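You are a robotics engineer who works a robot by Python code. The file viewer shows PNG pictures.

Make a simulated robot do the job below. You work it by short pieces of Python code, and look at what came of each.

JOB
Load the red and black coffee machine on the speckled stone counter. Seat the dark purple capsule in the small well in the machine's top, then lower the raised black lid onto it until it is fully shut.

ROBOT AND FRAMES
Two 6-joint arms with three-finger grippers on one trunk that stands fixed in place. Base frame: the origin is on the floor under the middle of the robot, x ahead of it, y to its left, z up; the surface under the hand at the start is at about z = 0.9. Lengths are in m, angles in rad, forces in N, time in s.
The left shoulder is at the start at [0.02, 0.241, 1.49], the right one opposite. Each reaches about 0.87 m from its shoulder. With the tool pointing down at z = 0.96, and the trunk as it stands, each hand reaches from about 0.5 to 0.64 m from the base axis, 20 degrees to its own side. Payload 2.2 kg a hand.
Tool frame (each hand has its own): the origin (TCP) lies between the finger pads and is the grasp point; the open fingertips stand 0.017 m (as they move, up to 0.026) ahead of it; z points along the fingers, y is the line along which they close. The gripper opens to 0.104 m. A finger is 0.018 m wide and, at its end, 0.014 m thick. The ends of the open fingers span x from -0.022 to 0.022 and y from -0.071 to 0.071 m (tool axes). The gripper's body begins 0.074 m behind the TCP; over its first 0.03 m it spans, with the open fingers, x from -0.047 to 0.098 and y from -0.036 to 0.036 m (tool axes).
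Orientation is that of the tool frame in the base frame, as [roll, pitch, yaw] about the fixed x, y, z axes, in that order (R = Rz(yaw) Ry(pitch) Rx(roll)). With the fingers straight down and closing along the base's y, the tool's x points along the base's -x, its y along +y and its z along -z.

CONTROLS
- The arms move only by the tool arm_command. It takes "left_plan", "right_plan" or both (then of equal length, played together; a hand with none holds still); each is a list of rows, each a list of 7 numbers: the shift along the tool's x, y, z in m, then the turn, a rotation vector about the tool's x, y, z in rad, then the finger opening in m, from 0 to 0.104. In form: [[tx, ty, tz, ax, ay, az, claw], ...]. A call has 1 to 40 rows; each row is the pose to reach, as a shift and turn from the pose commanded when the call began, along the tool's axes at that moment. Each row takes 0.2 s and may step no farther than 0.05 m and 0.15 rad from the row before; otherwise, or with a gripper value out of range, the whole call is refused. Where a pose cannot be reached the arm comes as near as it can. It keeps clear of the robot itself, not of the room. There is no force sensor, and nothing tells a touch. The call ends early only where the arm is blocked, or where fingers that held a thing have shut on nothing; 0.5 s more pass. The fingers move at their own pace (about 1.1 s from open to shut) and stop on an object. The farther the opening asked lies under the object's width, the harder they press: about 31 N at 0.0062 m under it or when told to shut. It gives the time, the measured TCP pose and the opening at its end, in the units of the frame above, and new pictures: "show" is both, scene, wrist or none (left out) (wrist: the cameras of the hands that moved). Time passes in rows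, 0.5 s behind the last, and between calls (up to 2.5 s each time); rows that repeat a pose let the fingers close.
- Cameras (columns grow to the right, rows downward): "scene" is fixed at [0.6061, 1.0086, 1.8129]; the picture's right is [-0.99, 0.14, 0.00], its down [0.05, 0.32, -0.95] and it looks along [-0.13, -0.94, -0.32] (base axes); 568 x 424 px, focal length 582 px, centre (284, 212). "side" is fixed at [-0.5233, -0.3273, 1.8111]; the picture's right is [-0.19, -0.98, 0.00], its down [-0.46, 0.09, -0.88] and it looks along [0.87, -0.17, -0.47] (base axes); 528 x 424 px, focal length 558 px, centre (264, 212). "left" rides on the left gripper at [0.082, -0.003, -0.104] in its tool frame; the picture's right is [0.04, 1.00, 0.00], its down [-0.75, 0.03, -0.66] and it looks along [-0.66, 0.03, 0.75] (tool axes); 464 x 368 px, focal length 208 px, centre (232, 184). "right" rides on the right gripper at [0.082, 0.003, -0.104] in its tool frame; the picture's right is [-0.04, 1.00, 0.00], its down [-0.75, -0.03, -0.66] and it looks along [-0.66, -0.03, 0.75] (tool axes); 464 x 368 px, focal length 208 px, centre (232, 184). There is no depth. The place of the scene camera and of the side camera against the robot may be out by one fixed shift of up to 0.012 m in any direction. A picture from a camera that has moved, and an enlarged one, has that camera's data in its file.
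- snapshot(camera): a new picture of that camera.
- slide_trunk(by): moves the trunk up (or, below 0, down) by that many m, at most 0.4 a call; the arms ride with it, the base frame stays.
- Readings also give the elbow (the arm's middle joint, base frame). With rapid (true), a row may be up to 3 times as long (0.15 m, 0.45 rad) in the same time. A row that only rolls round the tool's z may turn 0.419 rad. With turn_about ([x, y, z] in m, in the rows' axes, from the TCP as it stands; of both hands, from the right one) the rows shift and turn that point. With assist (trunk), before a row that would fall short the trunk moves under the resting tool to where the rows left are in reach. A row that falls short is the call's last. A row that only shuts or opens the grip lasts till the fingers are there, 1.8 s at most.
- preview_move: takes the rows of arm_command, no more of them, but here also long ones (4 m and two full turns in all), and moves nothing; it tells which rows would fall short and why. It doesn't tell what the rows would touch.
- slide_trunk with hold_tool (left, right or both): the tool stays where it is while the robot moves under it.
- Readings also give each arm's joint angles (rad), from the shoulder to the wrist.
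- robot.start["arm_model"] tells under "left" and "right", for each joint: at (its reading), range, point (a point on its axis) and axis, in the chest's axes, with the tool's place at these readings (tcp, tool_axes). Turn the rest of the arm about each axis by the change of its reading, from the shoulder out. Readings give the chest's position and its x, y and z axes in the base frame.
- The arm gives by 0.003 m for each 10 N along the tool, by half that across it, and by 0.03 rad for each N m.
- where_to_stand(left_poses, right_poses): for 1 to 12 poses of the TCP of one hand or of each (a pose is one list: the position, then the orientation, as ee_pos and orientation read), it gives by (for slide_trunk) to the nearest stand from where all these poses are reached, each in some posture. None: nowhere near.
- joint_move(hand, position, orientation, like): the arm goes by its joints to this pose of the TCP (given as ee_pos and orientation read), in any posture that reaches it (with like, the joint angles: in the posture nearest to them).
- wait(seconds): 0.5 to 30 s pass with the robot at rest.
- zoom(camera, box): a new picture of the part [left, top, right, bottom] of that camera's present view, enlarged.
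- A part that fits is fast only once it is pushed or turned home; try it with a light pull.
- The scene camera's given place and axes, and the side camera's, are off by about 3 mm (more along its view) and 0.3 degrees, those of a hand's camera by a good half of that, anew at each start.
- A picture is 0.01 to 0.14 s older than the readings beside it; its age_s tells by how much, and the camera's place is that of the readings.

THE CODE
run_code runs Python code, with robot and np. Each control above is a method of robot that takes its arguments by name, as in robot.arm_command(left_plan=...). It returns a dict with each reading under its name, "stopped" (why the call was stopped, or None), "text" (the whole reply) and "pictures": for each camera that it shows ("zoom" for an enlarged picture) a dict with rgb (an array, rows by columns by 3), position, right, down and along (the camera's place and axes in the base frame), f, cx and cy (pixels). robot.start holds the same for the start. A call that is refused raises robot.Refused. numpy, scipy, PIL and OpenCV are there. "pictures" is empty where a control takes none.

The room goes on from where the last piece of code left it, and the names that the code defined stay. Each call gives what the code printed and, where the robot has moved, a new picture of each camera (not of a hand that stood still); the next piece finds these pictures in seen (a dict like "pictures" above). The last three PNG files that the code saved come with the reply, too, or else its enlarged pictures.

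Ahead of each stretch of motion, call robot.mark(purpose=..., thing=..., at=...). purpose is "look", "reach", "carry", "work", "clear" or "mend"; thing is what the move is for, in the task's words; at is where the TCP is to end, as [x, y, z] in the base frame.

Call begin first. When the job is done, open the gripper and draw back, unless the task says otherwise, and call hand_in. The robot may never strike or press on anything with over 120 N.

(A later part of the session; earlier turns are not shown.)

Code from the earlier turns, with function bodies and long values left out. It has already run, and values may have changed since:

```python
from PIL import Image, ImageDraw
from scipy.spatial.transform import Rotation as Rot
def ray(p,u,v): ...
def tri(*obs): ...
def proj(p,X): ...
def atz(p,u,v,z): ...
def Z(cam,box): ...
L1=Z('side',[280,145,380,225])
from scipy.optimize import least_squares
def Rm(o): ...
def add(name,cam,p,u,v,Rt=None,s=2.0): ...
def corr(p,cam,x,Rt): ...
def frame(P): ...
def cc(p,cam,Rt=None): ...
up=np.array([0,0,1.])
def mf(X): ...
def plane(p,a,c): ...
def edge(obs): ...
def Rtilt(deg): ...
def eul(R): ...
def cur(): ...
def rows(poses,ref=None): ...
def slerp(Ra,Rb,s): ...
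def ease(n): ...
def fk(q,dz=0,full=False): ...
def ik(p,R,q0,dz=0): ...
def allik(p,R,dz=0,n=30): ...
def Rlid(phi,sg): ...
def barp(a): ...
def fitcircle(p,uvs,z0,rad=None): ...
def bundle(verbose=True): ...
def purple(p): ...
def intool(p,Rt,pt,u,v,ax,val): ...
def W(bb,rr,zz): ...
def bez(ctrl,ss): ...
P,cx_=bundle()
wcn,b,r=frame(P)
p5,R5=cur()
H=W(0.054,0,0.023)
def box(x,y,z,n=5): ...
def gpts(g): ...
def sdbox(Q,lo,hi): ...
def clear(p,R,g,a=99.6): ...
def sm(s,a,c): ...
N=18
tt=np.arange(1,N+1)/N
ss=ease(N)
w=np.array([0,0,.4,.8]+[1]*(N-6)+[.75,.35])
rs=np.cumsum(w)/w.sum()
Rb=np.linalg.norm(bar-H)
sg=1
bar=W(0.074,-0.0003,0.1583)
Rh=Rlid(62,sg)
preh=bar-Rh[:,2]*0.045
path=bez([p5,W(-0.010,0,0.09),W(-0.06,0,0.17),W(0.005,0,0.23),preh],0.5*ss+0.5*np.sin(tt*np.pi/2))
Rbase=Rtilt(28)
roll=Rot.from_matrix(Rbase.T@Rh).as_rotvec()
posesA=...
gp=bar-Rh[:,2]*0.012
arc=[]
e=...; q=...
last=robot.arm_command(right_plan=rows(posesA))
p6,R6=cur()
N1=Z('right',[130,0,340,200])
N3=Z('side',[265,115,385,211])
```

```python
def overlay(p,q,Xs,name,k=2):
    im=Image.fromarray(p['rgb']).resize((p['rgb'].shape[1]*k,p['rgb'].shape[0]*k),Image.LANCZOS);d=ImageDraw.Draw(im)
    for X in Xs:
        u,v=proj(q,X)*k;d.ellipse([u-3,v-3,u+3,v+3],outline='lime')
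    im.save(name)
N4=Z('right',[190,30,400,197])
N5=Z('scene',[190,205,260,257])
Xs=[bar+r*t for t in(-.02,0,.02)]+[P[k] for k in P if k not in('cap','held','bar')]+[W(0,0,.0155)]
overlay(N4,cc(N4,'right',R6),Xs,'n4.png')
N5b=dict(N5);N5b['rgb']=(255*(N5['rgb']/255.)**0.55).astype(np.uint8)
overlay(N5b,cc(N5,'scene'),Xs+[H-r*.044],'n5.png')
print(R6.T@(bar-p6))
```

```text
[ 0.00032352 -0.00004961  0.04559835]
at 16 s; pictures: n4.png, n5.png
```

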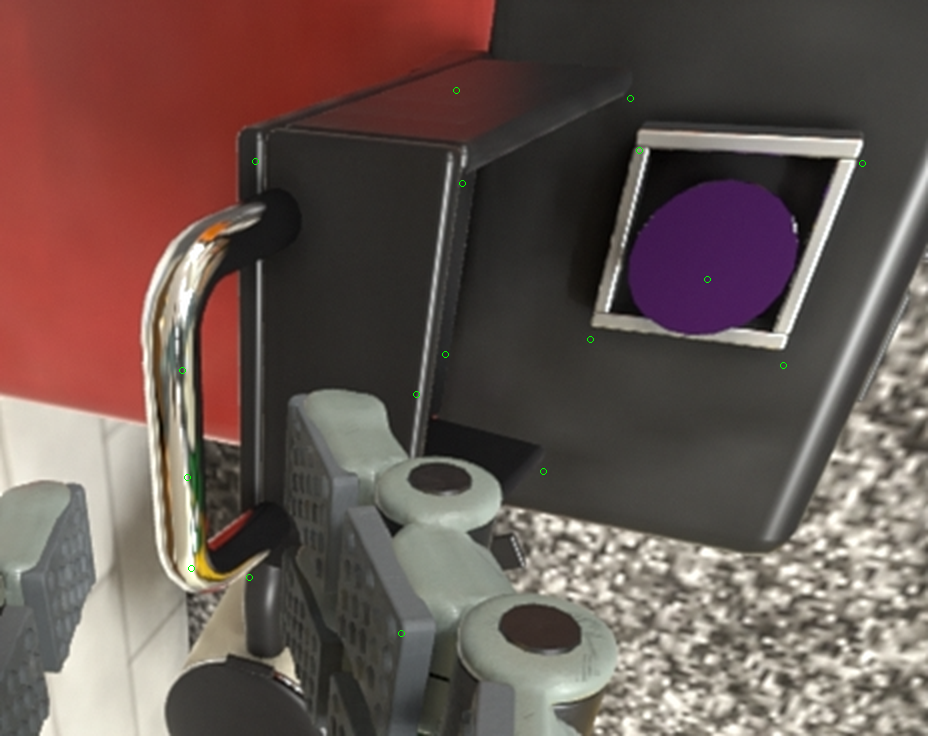

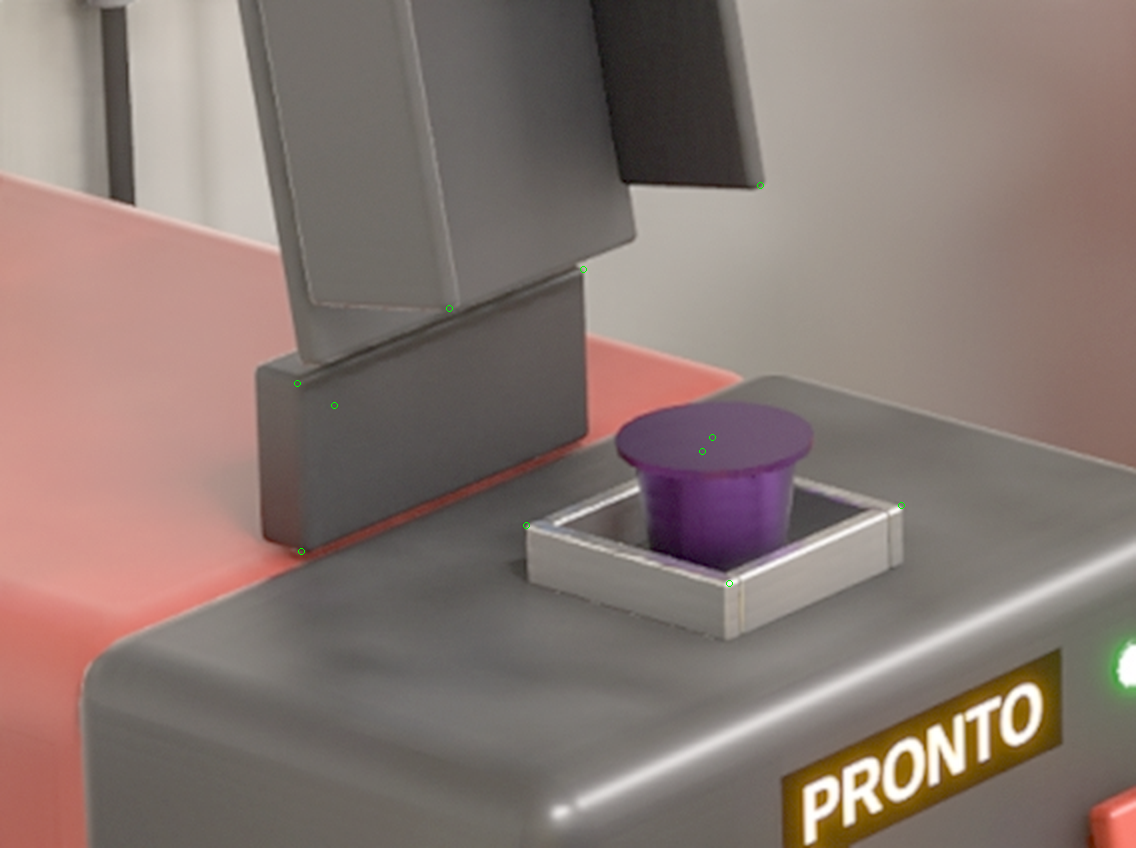

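```python
for k,(u,v) in {'BR':(640,130),'FR':(863,139),'FL':(785,349),'BL':(592,326)}.items(): add(k,'right',N4,u/2,v/2,Rt=R6,s=0.8)
for k,(u,v) in {'lipR':(466,147),'plR':(240,131),'skR':(631,72),'skL':(545,450)}.items(): add(k,'right',N4,u/2,v/2,Rt=R6,s=2)
add('j1','right',N4,441/2,479/2,Rt=R6,s=1.5);add('j1','side',N3,277,163)
add('j2','right',N4,541/2,629/2,Rt=R6,s=1.5);add('j2','side',N3,264,125)
add('t1','right',N1,126,298,Rt=R6,s=1.5);add('t1','side',N3,313,65)
add('t2','right',N1,88,362,Rt=R6,s=1.5);add('t2','side',N3,306,16)
add('bar','right',N4,176/2,435/2,Rt=R6,s=5)
add('prL','scene',N5,303/2,362/2);add('prL','side',L1,145,312,s=3)
add('prR','scene',N5,636/2,239/2);add('prR','side',L1,324,364,s=3)
P,cx_=bundle();wcn,b,r=frame(P);print(wcn,b)
for k in P: print(k,mf(P[k]),(R6.T@(P[k]-p6)).round(4))
```

```text
cam [[-0.0058  0.0009 -0.0012 -0.0031 -0.0012 -0.0066]
 [-0.0014 -0.0056  0.0043 -0.0049  0.0014  0.0002]
 [-0.0026 -0.0002 -0.0007  0.0001 -0.002   0.0003]
 [-0.0001 -0.     -0.0001 -0.0001 -0.0003  0.0001]
 [-0.0003 -0.0003 -0.0001  0.0003 -0.0005  0.0001]
 [ 0.0003  0.0001  0.0002 -0.      0.0004 -0.0001]
 [ 0.0003  0.0002  0.0002 -0.0002  0.0003 -0.0001]
 [-0.0004  0.     -0.0002 -0.0001 -0.0002  0.    ]] rms 0.6088860965380898 4.901854189494839
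BL [ 0.5544 -0.6473  1.1836] [0.0007 0.0007 0.0013]
BR [ 0.5195 -0.682   1.1833] [0.0007 0.0007 0.0013]
FL [ 0.5192 -0.6121  1.1837] [0.0006 0.0006 0.0012]
FR [ 0.4846 -0.6473  1.1834] [0.0006 0.0006 0.0012]
bar [ 0.5724 -0.7007  1.3413] [0.0014 0.0013 0.0016]
blkFL [ 0.5954 -0.668   1.2063] [0.0016 0.0016 0.0017]
blkFR [ 0.5395 -0.7236  1.2062] [0.0016 0.0016 0.0017]
blkbFL [ 0.5959 -0.6681  1.1727] [0.0016 0.0016 0.0018]
cap [ 0.3736 -0.5336  0.9301] [0.0008 0.0008 0.0015]
held [ 0.5127 -0.6372  1.2315] [0.001  0.0011 0.0015]
j1 [ 0.5201 -0.677   1.3713] [0.001  0.0007 0.0016]
j2 [ 0.5079 -0.6649  1.3964] [0.0009 0.0008 0.0014]
lipL [ 0.5776 -0.6429  1.3137] [0.0015 0.0015 0.0016]
lipR [ 0.5147 -0.7058  1.3132] [0.0008 0.0008 0.0015]
plL [ 0.6039 -0.671   1.3098] [0.0016 0.0016 0.0016]
plR [ 0.5445 -0.7344  1.3062] [0.0012 0.001  0.0018]
prL [ 0.5941 -0.6586  1.2136] [0.001  0.0015 0.0015]
prR [ 0.5294 -0.7201  1.2136] [0.001  0.0015 0.0015]
skL [ 0.5672 -0.6344  1.2315] [0.001  0.0009 0.0015]
skR [ 0.5064 -0.6958  1.2313] [0.0009 0.0009 0.0016]
t1 [ 0.5693 -0.7085  1.4015] [0.003  0.0009 0.0022]
t2 [ 0.5645 -0.7016  1.4284] [0.0034 0.0008 0.0018]
[ 0.51942759 -0.64719429  1.18348929] [ 0.70869185 -0.70551815  0.        ]
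BL [ 0.0249 -0.0246  0.0001] [-0.0222  0.1155  0.1643]
BR [ 0.0247  0.0246 -0.0002] [0.027  0.1156 0.1645]
FL [-0.025  -0.0247  0.0002] [-0.0221  0.1595  0.1409]
FR [-0.0246  0.0247 -0.0001] [0.0273 0.1591 0.1414]
bar [0.0753 0.0005 0.1578] [ 0.0027 -0.0029  0.0485]
blkFL [ 0.0685 -0.0389  0.0228] [-0.0367  0.0664  0.1646]
blkFR [0.0681 0.04   0.0227] [0.0422 0.0665 0.1647]
blkbFL [ 0.069  -0.0391 -0.0108] [-0.037   0.0817  0.1945]
cap [-0.1835  0.0224 -0.2534] [0.0258 0.418  0.291 ]
held [-0.0118 -0.0023  0.0481] [0.0002 0.1254 0.1048]
j1 [0.0215 0.0207 0.1878] [ 0.0231  0.0305 -0.0031]
j2 [0.0043 0.0207 0.2129] [ 0.0232  0.034  -0.0333]
lipL [ 0.0382 -0.0441  0.1302] [-0.0417  0.043   0.0555]
lipR [0.038  0.0449 0.1298] [0.0472 0.043  0.0559]
plL [ 0.0767 -0.0427  0.1264] [-0.0406  0.0108  0.0769]
plR [0.0793 0.0441 0.1227] [0.0462 0.0097 0.0815]
prL [ 0.061  -0.0446  0.0301] [-0.0424  0.0697  0.1546]
prR [0.0585 0.0446 0.0301] [0.0469 0.0715 0.1536]
skL [ 0.0249 -0.0428  0.048 ] [-0.0404  0.0932  0.1219]
skR [0.025  0.0437 0.0478] [0.0461 0.0928 0.1223]
t1 [0.0786 0.0083 0.218 ] [ 0.0104 -0.034  -0.0032]
t2 [0.0704 0.0068 0.2449] [ 0.0089 -0.0393 -0.0308]
at 16 s; pictures: none, as the robot has not moved
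```

```python
d=np.array([0.0024,-0.0015,0.036])
robot.mark(purpose='reach',thing='raised black lid',at=[float(x) for x in p6+R6@d])
last=robot.arm_command(right_plan=[[*map(float,d*s),0,0,0,0.026] for s in ease(4)])
print(last['text'],last['stopped'])
p7,R7=cur();print(mf(p7),R7.T@(P['bar']-p7))
O1=Z('right',[150,70,330,213])
O2=Z('scene',[180,155,260,215])
O3=Z('side',[290,125,370,189])
```

```text
t: 17.0
left_ee_pos: [0.4345, 0.6669, 1.4767]
left_orientation: [3.141, 0.0, -3.142]
left_opening: 0.1038
left_joint angles: [-0.543, 2.306, 0.0, 0.859, -0.688, 1.553, 2.635]
left_elbow: [0.1667, 0.4955, 1.6724]
right_ee_pos: [0.5674, -0.6966, 1.3514]
right_orientation: [-2.655, 0.0, -2.359]
right_opening: 0.0258
right_joint angles: [1.073, 0.773, 0.0, 0.955, 0.262, -1.648, -1.318]
right_elbow: [0.2528, -0.4823, 1.3987]
right joints allow a turn about the tool's z of: [4.189, -1.571]
trunk travel left (down, up): [-0.682, 0.06]
chest position: [0.001, 0.0009, 1.4896]
chest axes: [[1.0, 0.0, -0.0012], [0.0, 1.0, 0.0], [0.0012, 0.0, 1.0]] None
[0.0689 0.0012 0.1679] [-0.00066782 -0.00099036  0.01193908]
at 17 s; pictures: scene, right, side, 054_zoom.png, 055_zoom.png, 056_zoom.png
```

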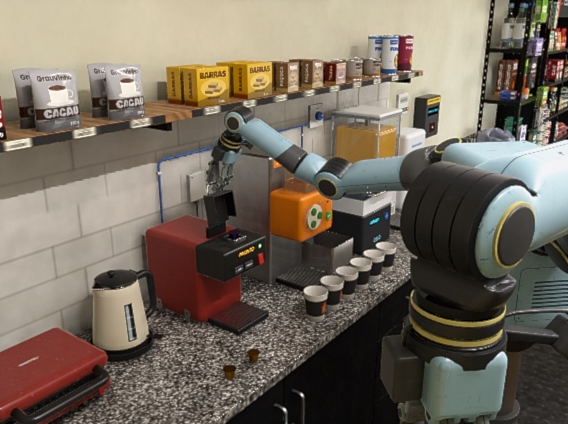

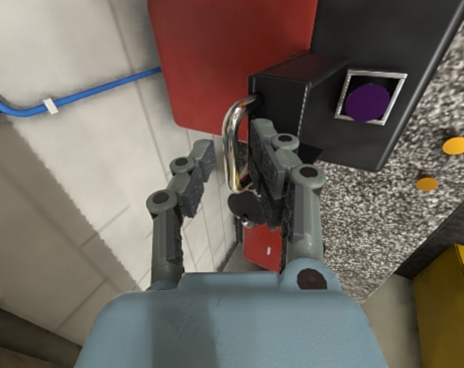

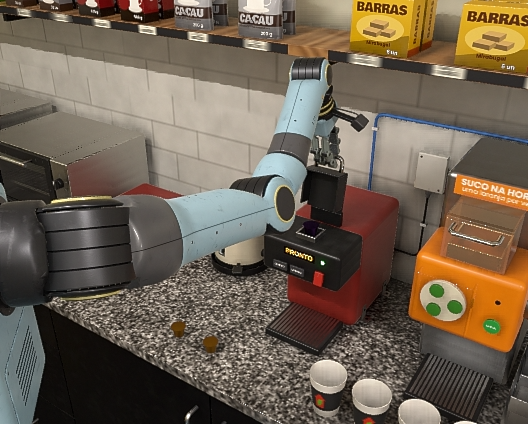

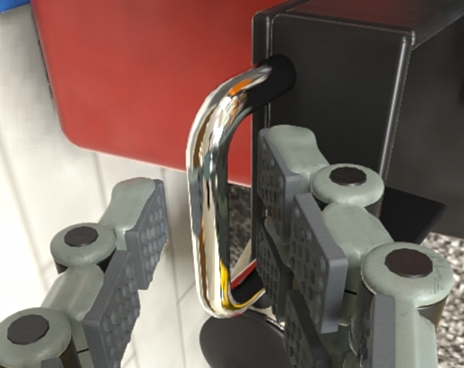

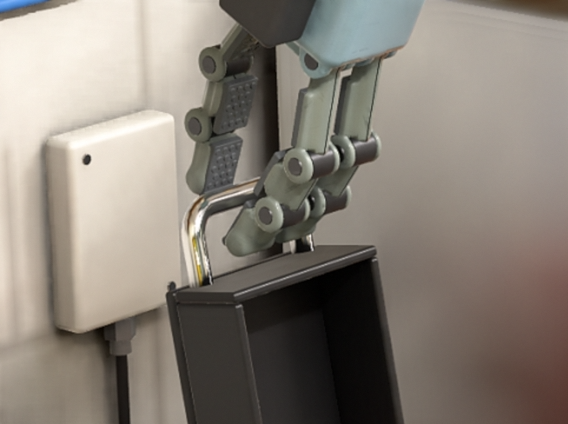

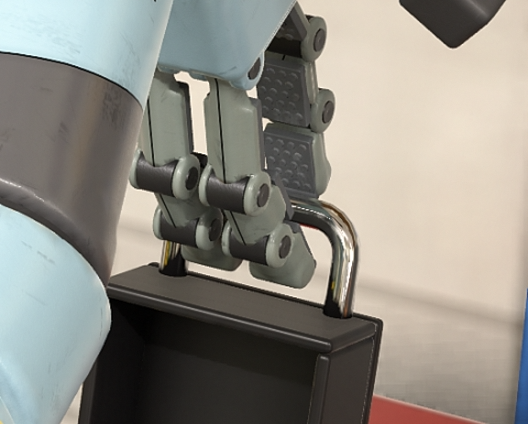

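```python
H=W(0.060,0.001,0.0295)
last=robot.arm_command(right_plan=[[0,0,0,0,0,0,0.008]])
print(last['right_opening'],last['stopped'])
p7,R7=cur()
B0=p7+R7[:,2]*0.012
def arcpose(da,dphi):
    # da: lid turn so far, dphi: hand turn so far (deg); closing is a turn about +r
    B=H+Rot.from_rotvec(r*np.radians(da)).as_matrix()@(B0-H)
    R=Rot.from_rotvec(r*np.radians(dphi)).as_matrix()@R7
    return B-R[:,2]*0.012,R
print(mf(B0),mf(arcpose(55,22)[0]),mf(arcpose(100,40)[0]))
assert mf(arcpose(55,22)[0])[0]<0 and 0.0075<last['right_opening']<0.013
robot.mark(purpose='work',thing='raised black lid',at=[float(x) for x in arcpose(100,40)[0]])
last=robot.arm_command(right_plan=rows([(*arcpose(55*s,22*s),0.008) for s in ease(10)]))
print(last['text'],last['stopped'])
p8,R8=cur();print(mf(p8))
Q1=Z('right',[130,20,390,226])
Q2=Z('scene',[190,175,290,255])
Q3=Z('side',[270,160,370,240])
```

```text
0.0092 None
[0.0742 0.0012 0.1576] [-0.046   0.0012  0.1223] [-0.0797  0.0012  0.0257]
t: 19.9
left_ee_pos: [0.4349, 0.6671, 1.4765]
left_orientation: [3.141, 0.0, -3.142]
left_opening: 0.1038
left_joint angles: [-0.543, 2.306, 0.0, 0.859, -0.688, 1.553, 2.635]
left_elbow: [0.1686, 0.4934, 1.6681]
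right_ee_pos: [0.5043, -0.634, 1.3292]
right_orientation: [-2.372, -0.004, -2.364]
right_opening: 0.0083
right_joint angles: [0.389, 1.084, 0.0, 1.723, 0.545, -1.52, -0.757]
right_elbow: [0.1098, -0.5448, 1.3511]
right joints allow a turn about the tool's z of: [3.665, -2.094]
trunk travel left (down, up): [-0.682, 0.06]
chest position: [0.0013, 0.0012, 1.4896]
chest axes: [[1.0, -0.0001, -0.0014], [0.0001, 1.0, -0.0002], [0.0014, 0.0002, 1.0]]
stopped in row 7 (right hand): the held thing left the tool; the commanded pose is now the measured one stopped in row 7 (right hand): the held thing left the tool; the commanded pose is now the measured one
[-0.02    0.0013  0.1457]
at 20 s; pictures: scene, right, side, 060_zoom.png, 061_zoom.png, 062_zoom.png
```

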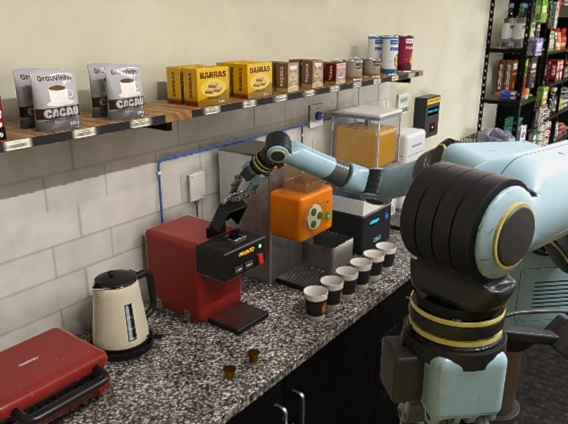

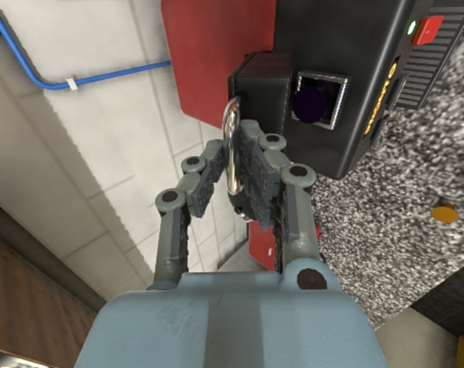

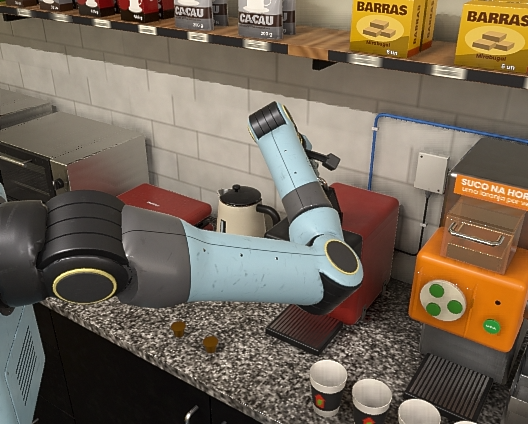

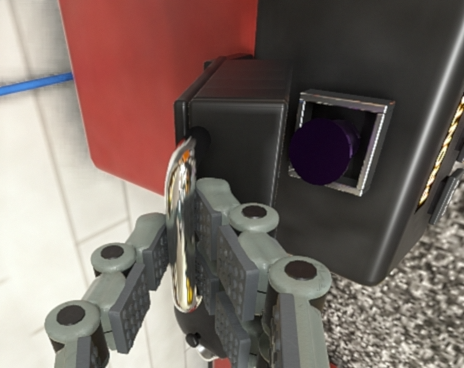

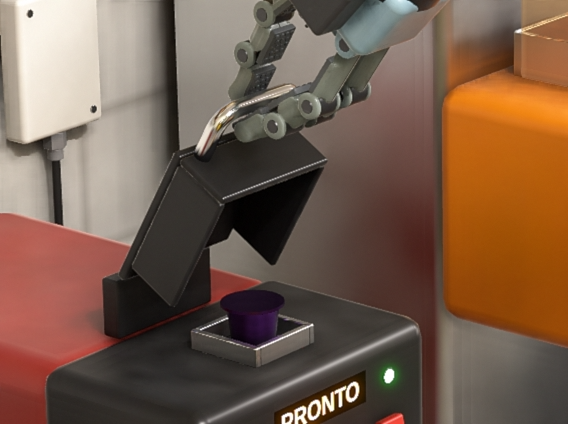

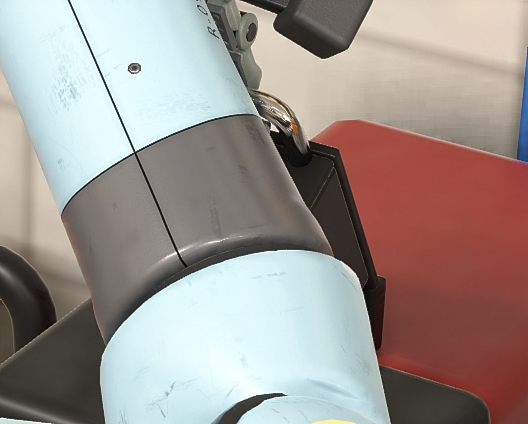

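```python
Q4=Z('scene',[205,185,265,240])
Q5=Z('right',[170,80,310,220])
for n,p in(('q4',Q4),('q5',Q5)):
    a=(255*(p['rgb']/255.)**0.6).astype(np.uint8);Image.fromarray(a).resize((a.shape[1]*2,a.shape[0]*2),Image.LANCZOS).save(n+'.png')
def atr(q,u,v,rr):
    o,d=ray(q,u,v);return o+d*(rr-(o-wcn)@r)/(d@r)
q=cc(Q2,'scene')
new={'lipL':atr(q,220,200,-.044),'lipR':atr(q,327,161,.0449),'skL':atr(q,172,307,-.0428),'skR':atr(q,274,265,.0437),'plL':atr(q,176,151,-.0435)}
qr=cc(Q1,'right',R8)
print('lipR wrist',mf(atr(qr,287,101,.0449)),'plR',mf(atr(qr,174,102,.0445)))
A=np.array([mf(P[k])[[0,2]] for k in new]);B=np.array([mf(new[k])[[0,2]] for k in new]);print(np.c_[A,B])
def f(x):
    c,s=np.cos(x[2]),np.sin(x[2]);return ((A[:4]-x[:2])@np.array([[c,s],[-s,c]])+x[:2]-B[:4]).ravel()
s=least_squares(f,[.06,.03,.7]);print(s.x[:2],np.degrees(s.x[2]),s.fun.round(4))
Hn=W(s.x[0],0,s.x[1]);Bn=Hn+Rot.from_rotvec(r*s.x[2]).as_matrix()@(P['bar']-Hn);print(mf(Bn),R8.T@(Bn-p8))
```

```text
lipR wrist [-0.0229  0.0449  0.0931] plR [0.0101 0.0445 0.1147]
[[ 0.0382  0.1302 -0.0181  0.0919]
 [ 0.038   0.1298 -0.0198  0.0916]
 [ 0.0249  0.048   0.0219  0.02  ]
 [ 0.025   0.0478  0.0213  0.0201]
 [ 0.0767  0.1264  0.0138  0.1138]]
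[0.06363043 0.02929024] 38.58679549069099 [-0.0011  0.0004  0.0007  0.0003 -0.0002 -0.0002  0.0006 -0.0004]
[-0.0074  0.0005  0.137 ] [-0.00095082 -0.00303786  0.01500276]
at 20 s; pictures: q4.png, q5.png
```

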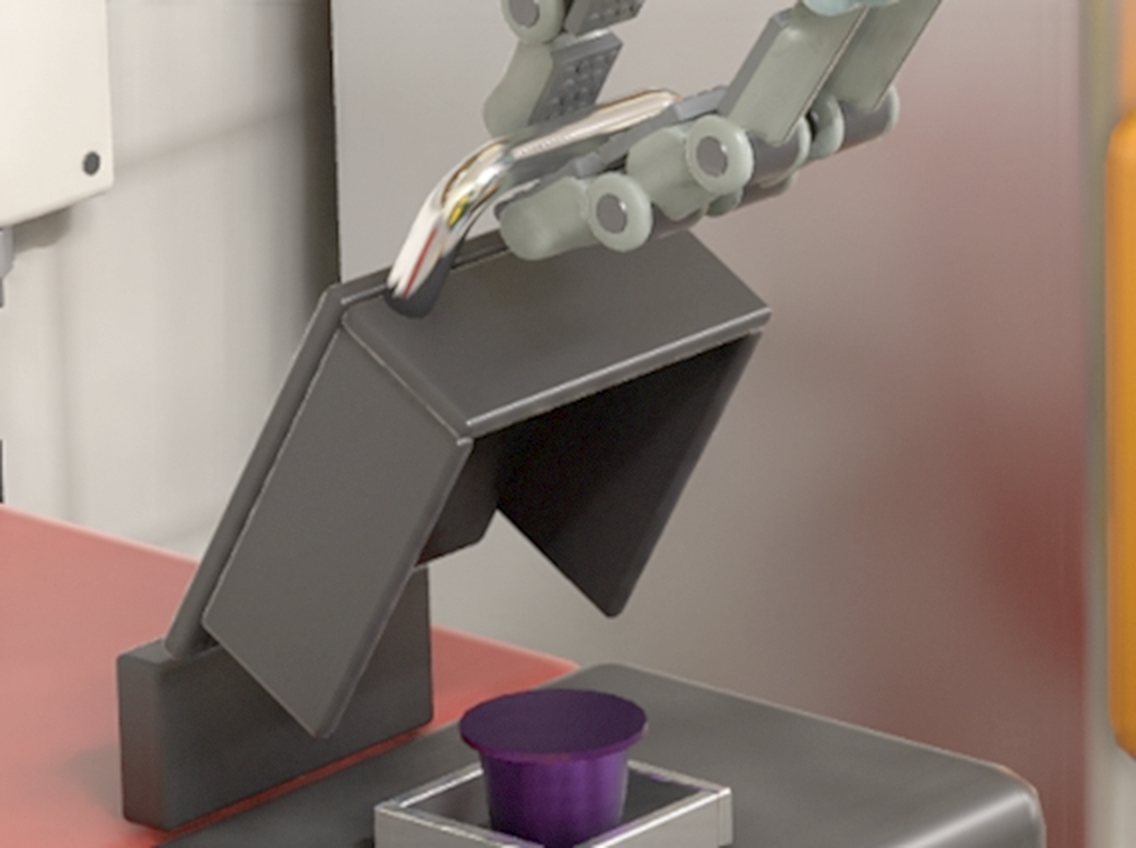

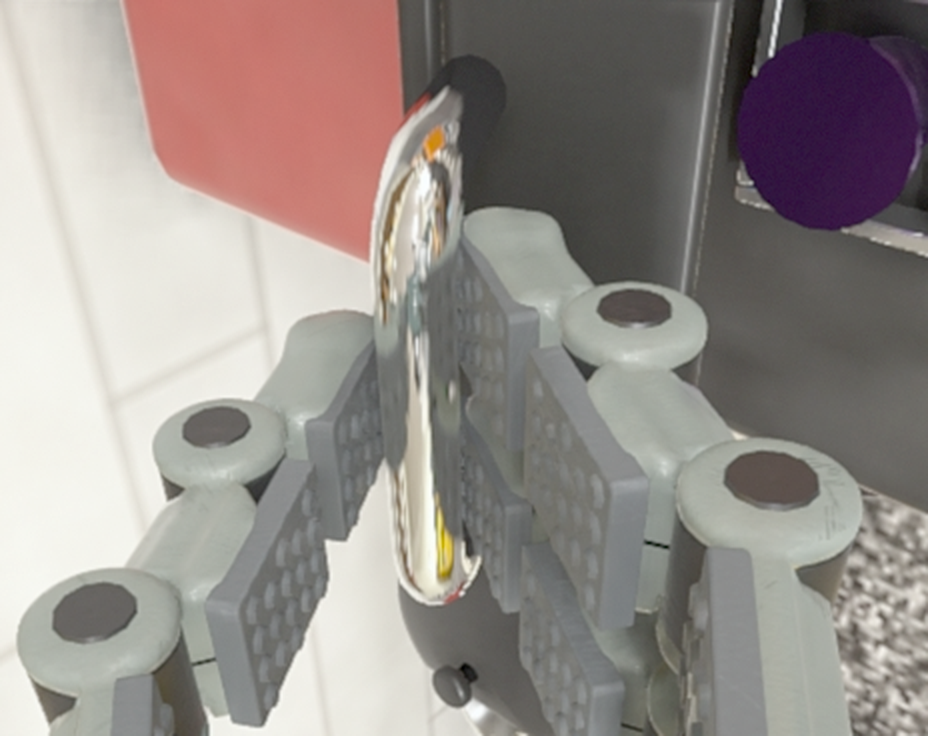

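```python
H=W(0.0632,0.001,0.0293)
B1=p8+R8[:,2]*0.015
def arc2(s,tot=62.0,dphi=24):
    B=H+Rot.from_rotvec(r*np.radians(tot*s)).as_matrix()@(B1-H)
    R=Rot.from_rotvec(r*np.radians(dphi*s)).as_matrix()@R8
    return B-R[:,2]*(0.015-0.002*min(1,2*s)),R
pe,Re=arc2(1);print(mf(B1),mf(pe+Re[:,2]*.013))
robot.mark(purpose='work',thing='raised black lid',at=[float(x) for x in pe])
last=robot.arm_command(right_plan=rows([(*arc2(s),0.008) for s in ease(12)]))
print(last['text'],last['stopped'])
p9,R9=cur();print(mf(p9),mf(pe),Rot.from_matrix(Re.T@R9).as_rotvec())
S1=Z('right',[130,20,390,226])
S2=Z('scene',[205,210,270,259])
for n,p in(('s1',S1),('s2',S2)):
    a=(255*(p['rgb']/255.)**0.6).astype(np.uint8);Image.fromarray(a).resize((a.shape[1]*2,a.shape[0]*2),Image.LANCZOS).save(n+'.png')
```

```text
[-0.0096  0.0015  0.1349] [-0.0642  0.0015  0.0146]
t: 22.8
left_ee_pos: [0.4335, 0.6661, 1.4776]
left_orientation: [3.141, 0.0, 3.14]
left_opening: 0.1038
left_joint angles: [-0.543, 2.306, 0.0, 0.859, -0.688, 1.553, 2.635]
left_elbow: [0.1666, 0.4948, 1.6704]
right_ee_pos: [0.4643, -0.5937, 1.2055]
right_orientation: [-1.946, 0.0, -2.361]
right_opening: 0.009
right_joint angles: [-0.182, 0.963, 0.0, 1.932, -0.197, -1.134, -0.22]
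right_elbow: [0.0158, -0.5247, 1.2924]
right joints allow a turn about the tool's z of: [3.142, -2.793]
trunk travel left (down, up): [-0.682, 0.06]
chest position: [0.0001, -0.0007, 1.4897]
chest axes: [[1.0, -0.0001, -0.0008], [0.0001, 1.0, -0.0004], [0.0008, 0.0004, 1.0]] None
[-0.0768  0.001   0.022 ] [-0.0763  0.0013  0.0195] [ 0.0071426  -0.00333149 -0.00179226]
at 23 s; pictures: scene, right, side, s1.png, s2.png
```

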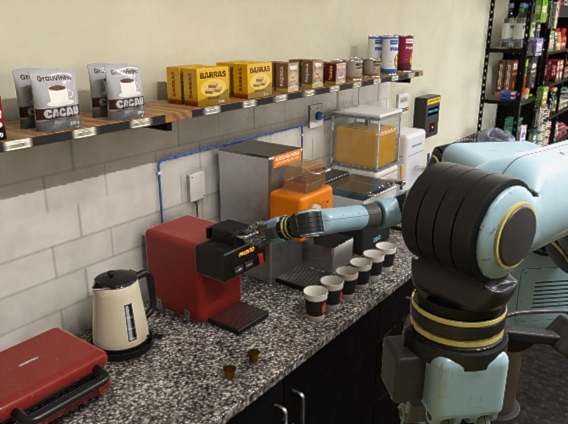

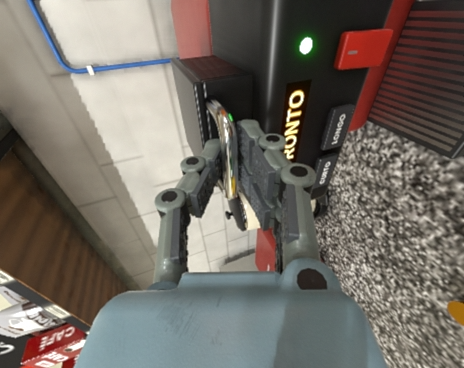

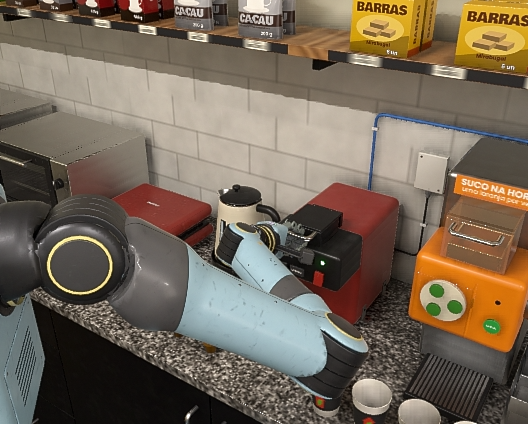

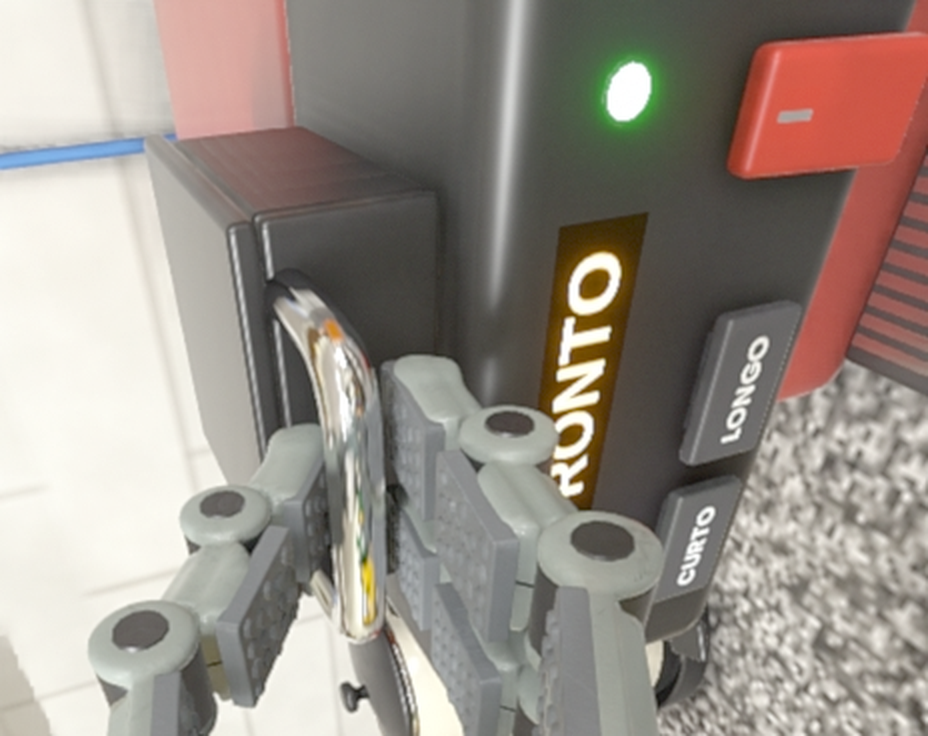

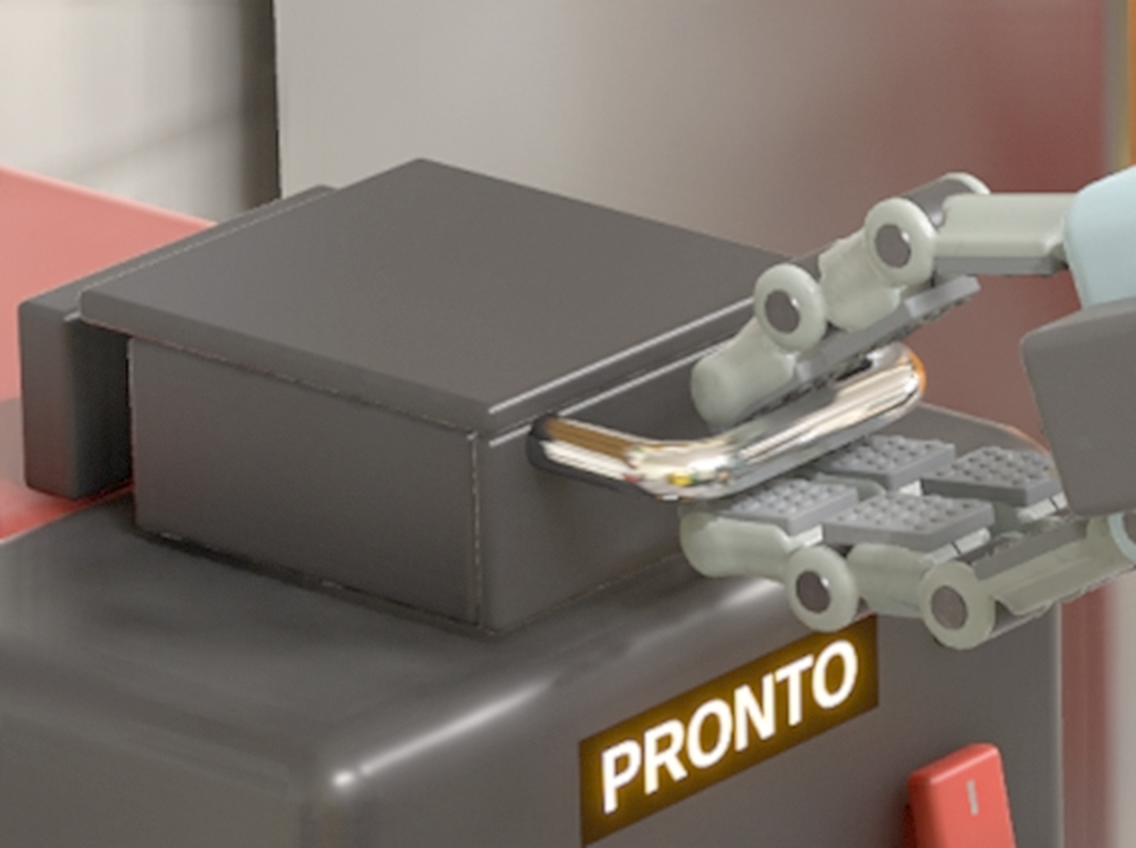

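```python
q=cc(S2,'scene')
for nm,a,c in(('top',(82,291),(490,404)),('seam',(135,337),(470,428)),('bottom',(137,528),(474,624))):
    A_,B_=mf(atr(q,a[0]/2,a[1]/2,-.0443)),mf(atr(q,c[0]/2,c[1]/2,-.0443));print(nm,A_,B_,np.degrees(np.arctan2(B_[2]-A_[2],A_[0]-B_[0])))
end=p9-R9[:,2]*0.085+up*0.0
posesC=[(p9,R9,0.028)]+[(p9+(end-p9)*s,R9,0.028+0.03*sm(s,.3,1)) for s in ease(6)]
qq=last['right_joint angles']
for p,R,g in posesC:
    qq,e=ik(p,R,qq);print(mf(p),qq.round(2),round(e,4),clear(p,R,g,0))
```

```text
top [ 0.0585 -0.0443  0.0318] [-0.0358 -0.0443  0.0322] 0.24303472272038146
seam [ 0.0462 -0.0443  0.026 ] [-0.0311 -0.0443  0.0268] 0.5929493820105199
bottom [ 0.0476 -0.0443 -0.0098] [-0.0306 -0.0443 -0.0089] 0.6593852300819949
[-0.0768  0.001   0.022 ] [-0.18  0.96  0.    1.93 -0.2  -1.13 -0.22] 0.0 [0.005 0.003 0.007 0.031]
[-0.0827  0.0009  0.0243] [-0.2   0.98  0.    1.96 -0.2  -1.15 -0.2 ] 0.0 [0.011 0.003 0.014 0.038]
[-0.0973  0.0008  0.0301] [-0.24  1.01  0.    2.02 -0.19 -1.2  -0.16] 0.0 [0.027 0.003 0.029 0.053]
[-0.1164  0.0007  0.0376] [-0.29  1.06  0.    2.09 -0.19 -1.26 -0.11] 0.0 [0.047 0.015 0.05  0.074]
[-0.1354  0.0006  0.0451] [-0.34  1.11  0.    2.16 -0.19 -1.32 -0.05] 0.0 [0.068 0.037 0.07  0.095]
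[-0.15    0.0005  0.0509] [-0.38  1.16  0.    2.22 -0.18 -1.37 -0.01] 0.0 [0.084 0.053 0.086 0.111]
[-0.1559  0.0004  0.0532] [-0.39  1.17  0.    2.24 -0.18 -1.38  0.01] 0.0 [0.09  0.059 0.092 0.117]
at 23 s; pictures: none, as the robot has not moved
```

```python
dd=np.array([0,-0.004,-0.10])
robot.mark(purpose='clear',thing='raised black lid',at=[float(x) for x in pe+Re@dd])
plan=[[0,0,0,0,0,0,0.026]]+[[0,float(-0.004*min(1,s*6)),float(-0.10*s),0,0,0,float(0.026+0.03*sm(s,.15,.9))] for s in ease(7)]
last=robot.arm_command(right_plan=plan)
print(last['text'],last['stopped'])
T2=Z('scene',[205,210,270,259])
T3=Z('side',[270,185,370,265])
for n,p in(('t2',T2),('t3',T3)):
    a=(255*(p['rgb']/255.)**0.6).astype(np.uint8);Image.fromarray(a).resize((a.shape[1]*2,a.shape[0]*2),Image.LANCZOS).save(n+'.png')
```

```text
t: 25.3
left_ee_pos: [0.4339, 0.6656, 1.4777]
left_orientation: [3.141, 0.0, -3.142]
left_opening: 0.1038
left_joint angles: [-0.543, 2.306, 0.0, 0.859, -0.688, 1.553, 2.635]
left_elbow: [0.1666, 0.4948, 1.6704]
right_ee_pos: [0.3999, -0.5304, 1.2436]
right_orientation: [-1.952, -0.001, -2.36]
right_opening: 0.0562
right_joint angles: [-0.426, 1.225, 0.0, 2.286, -0.161, -1.428, 0.063]
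right_elbow: [0.0031, -0.568, 1.3739]
right joints allow a turn about the tool's z of: [2.967, -2.967]
trunk travel left (down, up): [-0.682, 0.06]
chest position: [0.0006, -0.0012, 1.4896]
chest axes: [[1.0, 0.0, -0.0011], [0.0, 1.0, -0.0001], [0.0011, 0.0001, 1.0]] None
at 25 s; pictures: scene, right, side, t2.png, t3.png
```

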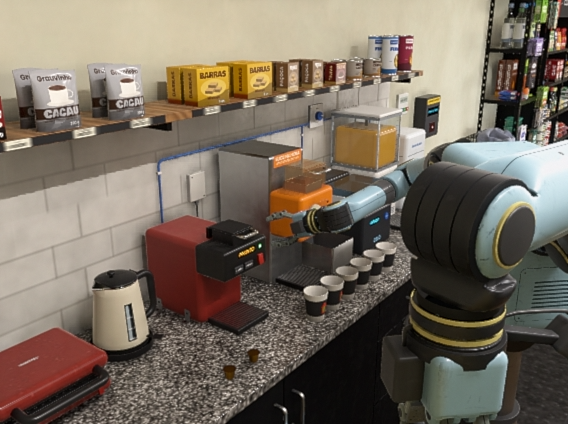

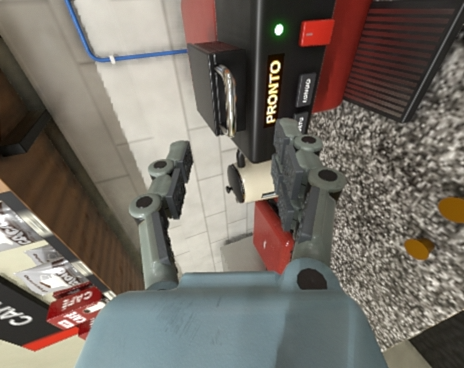

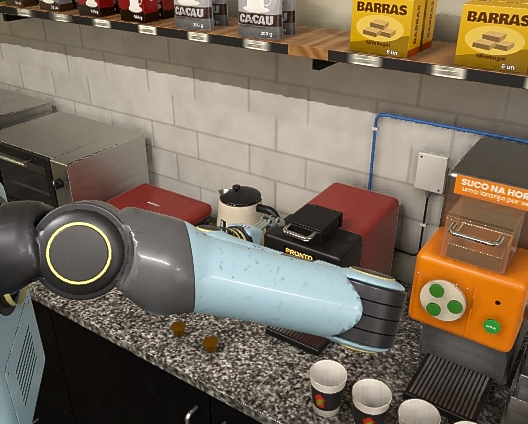

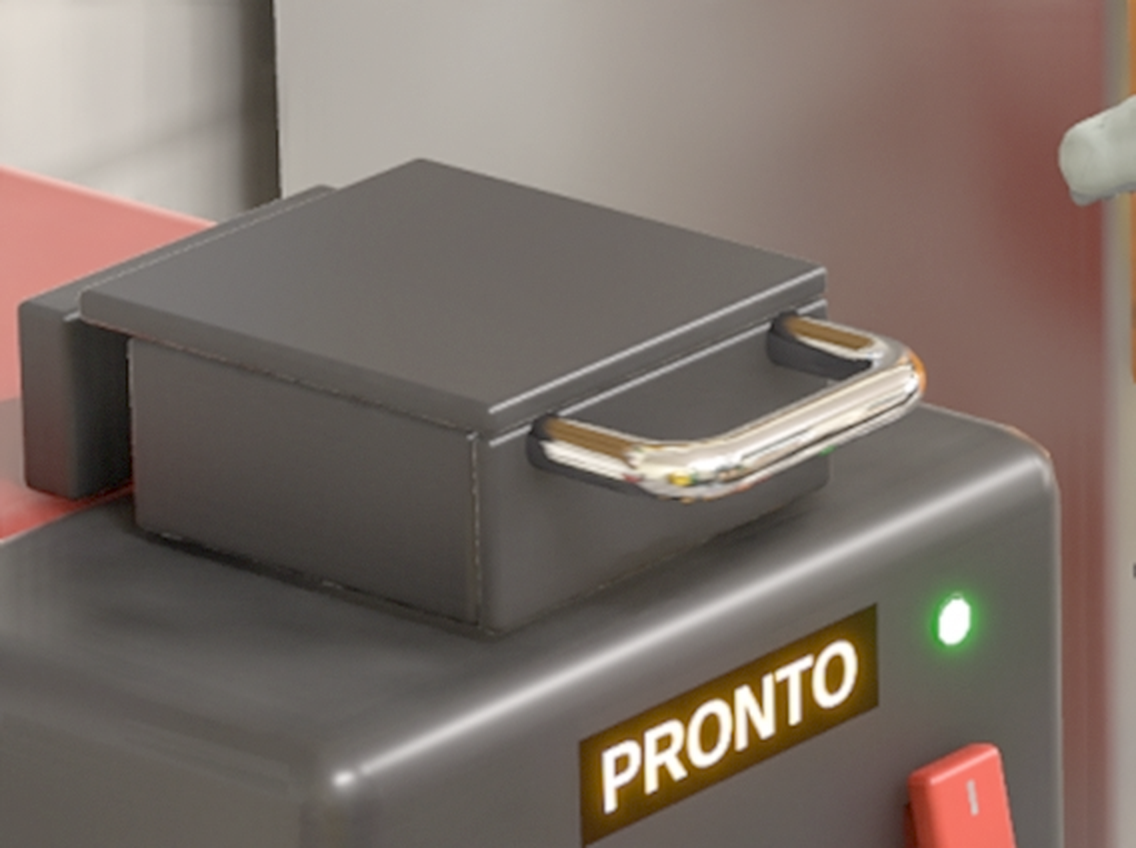

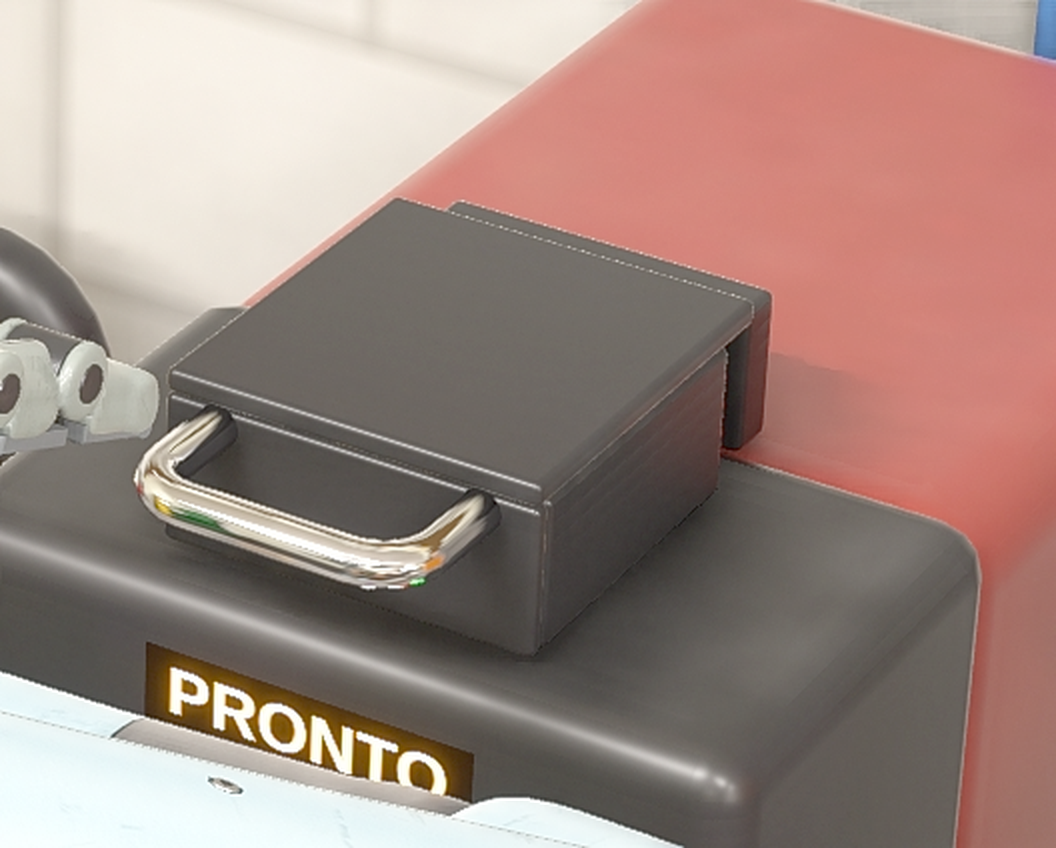

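Request:
hand_in()

```text
Handed in.
```

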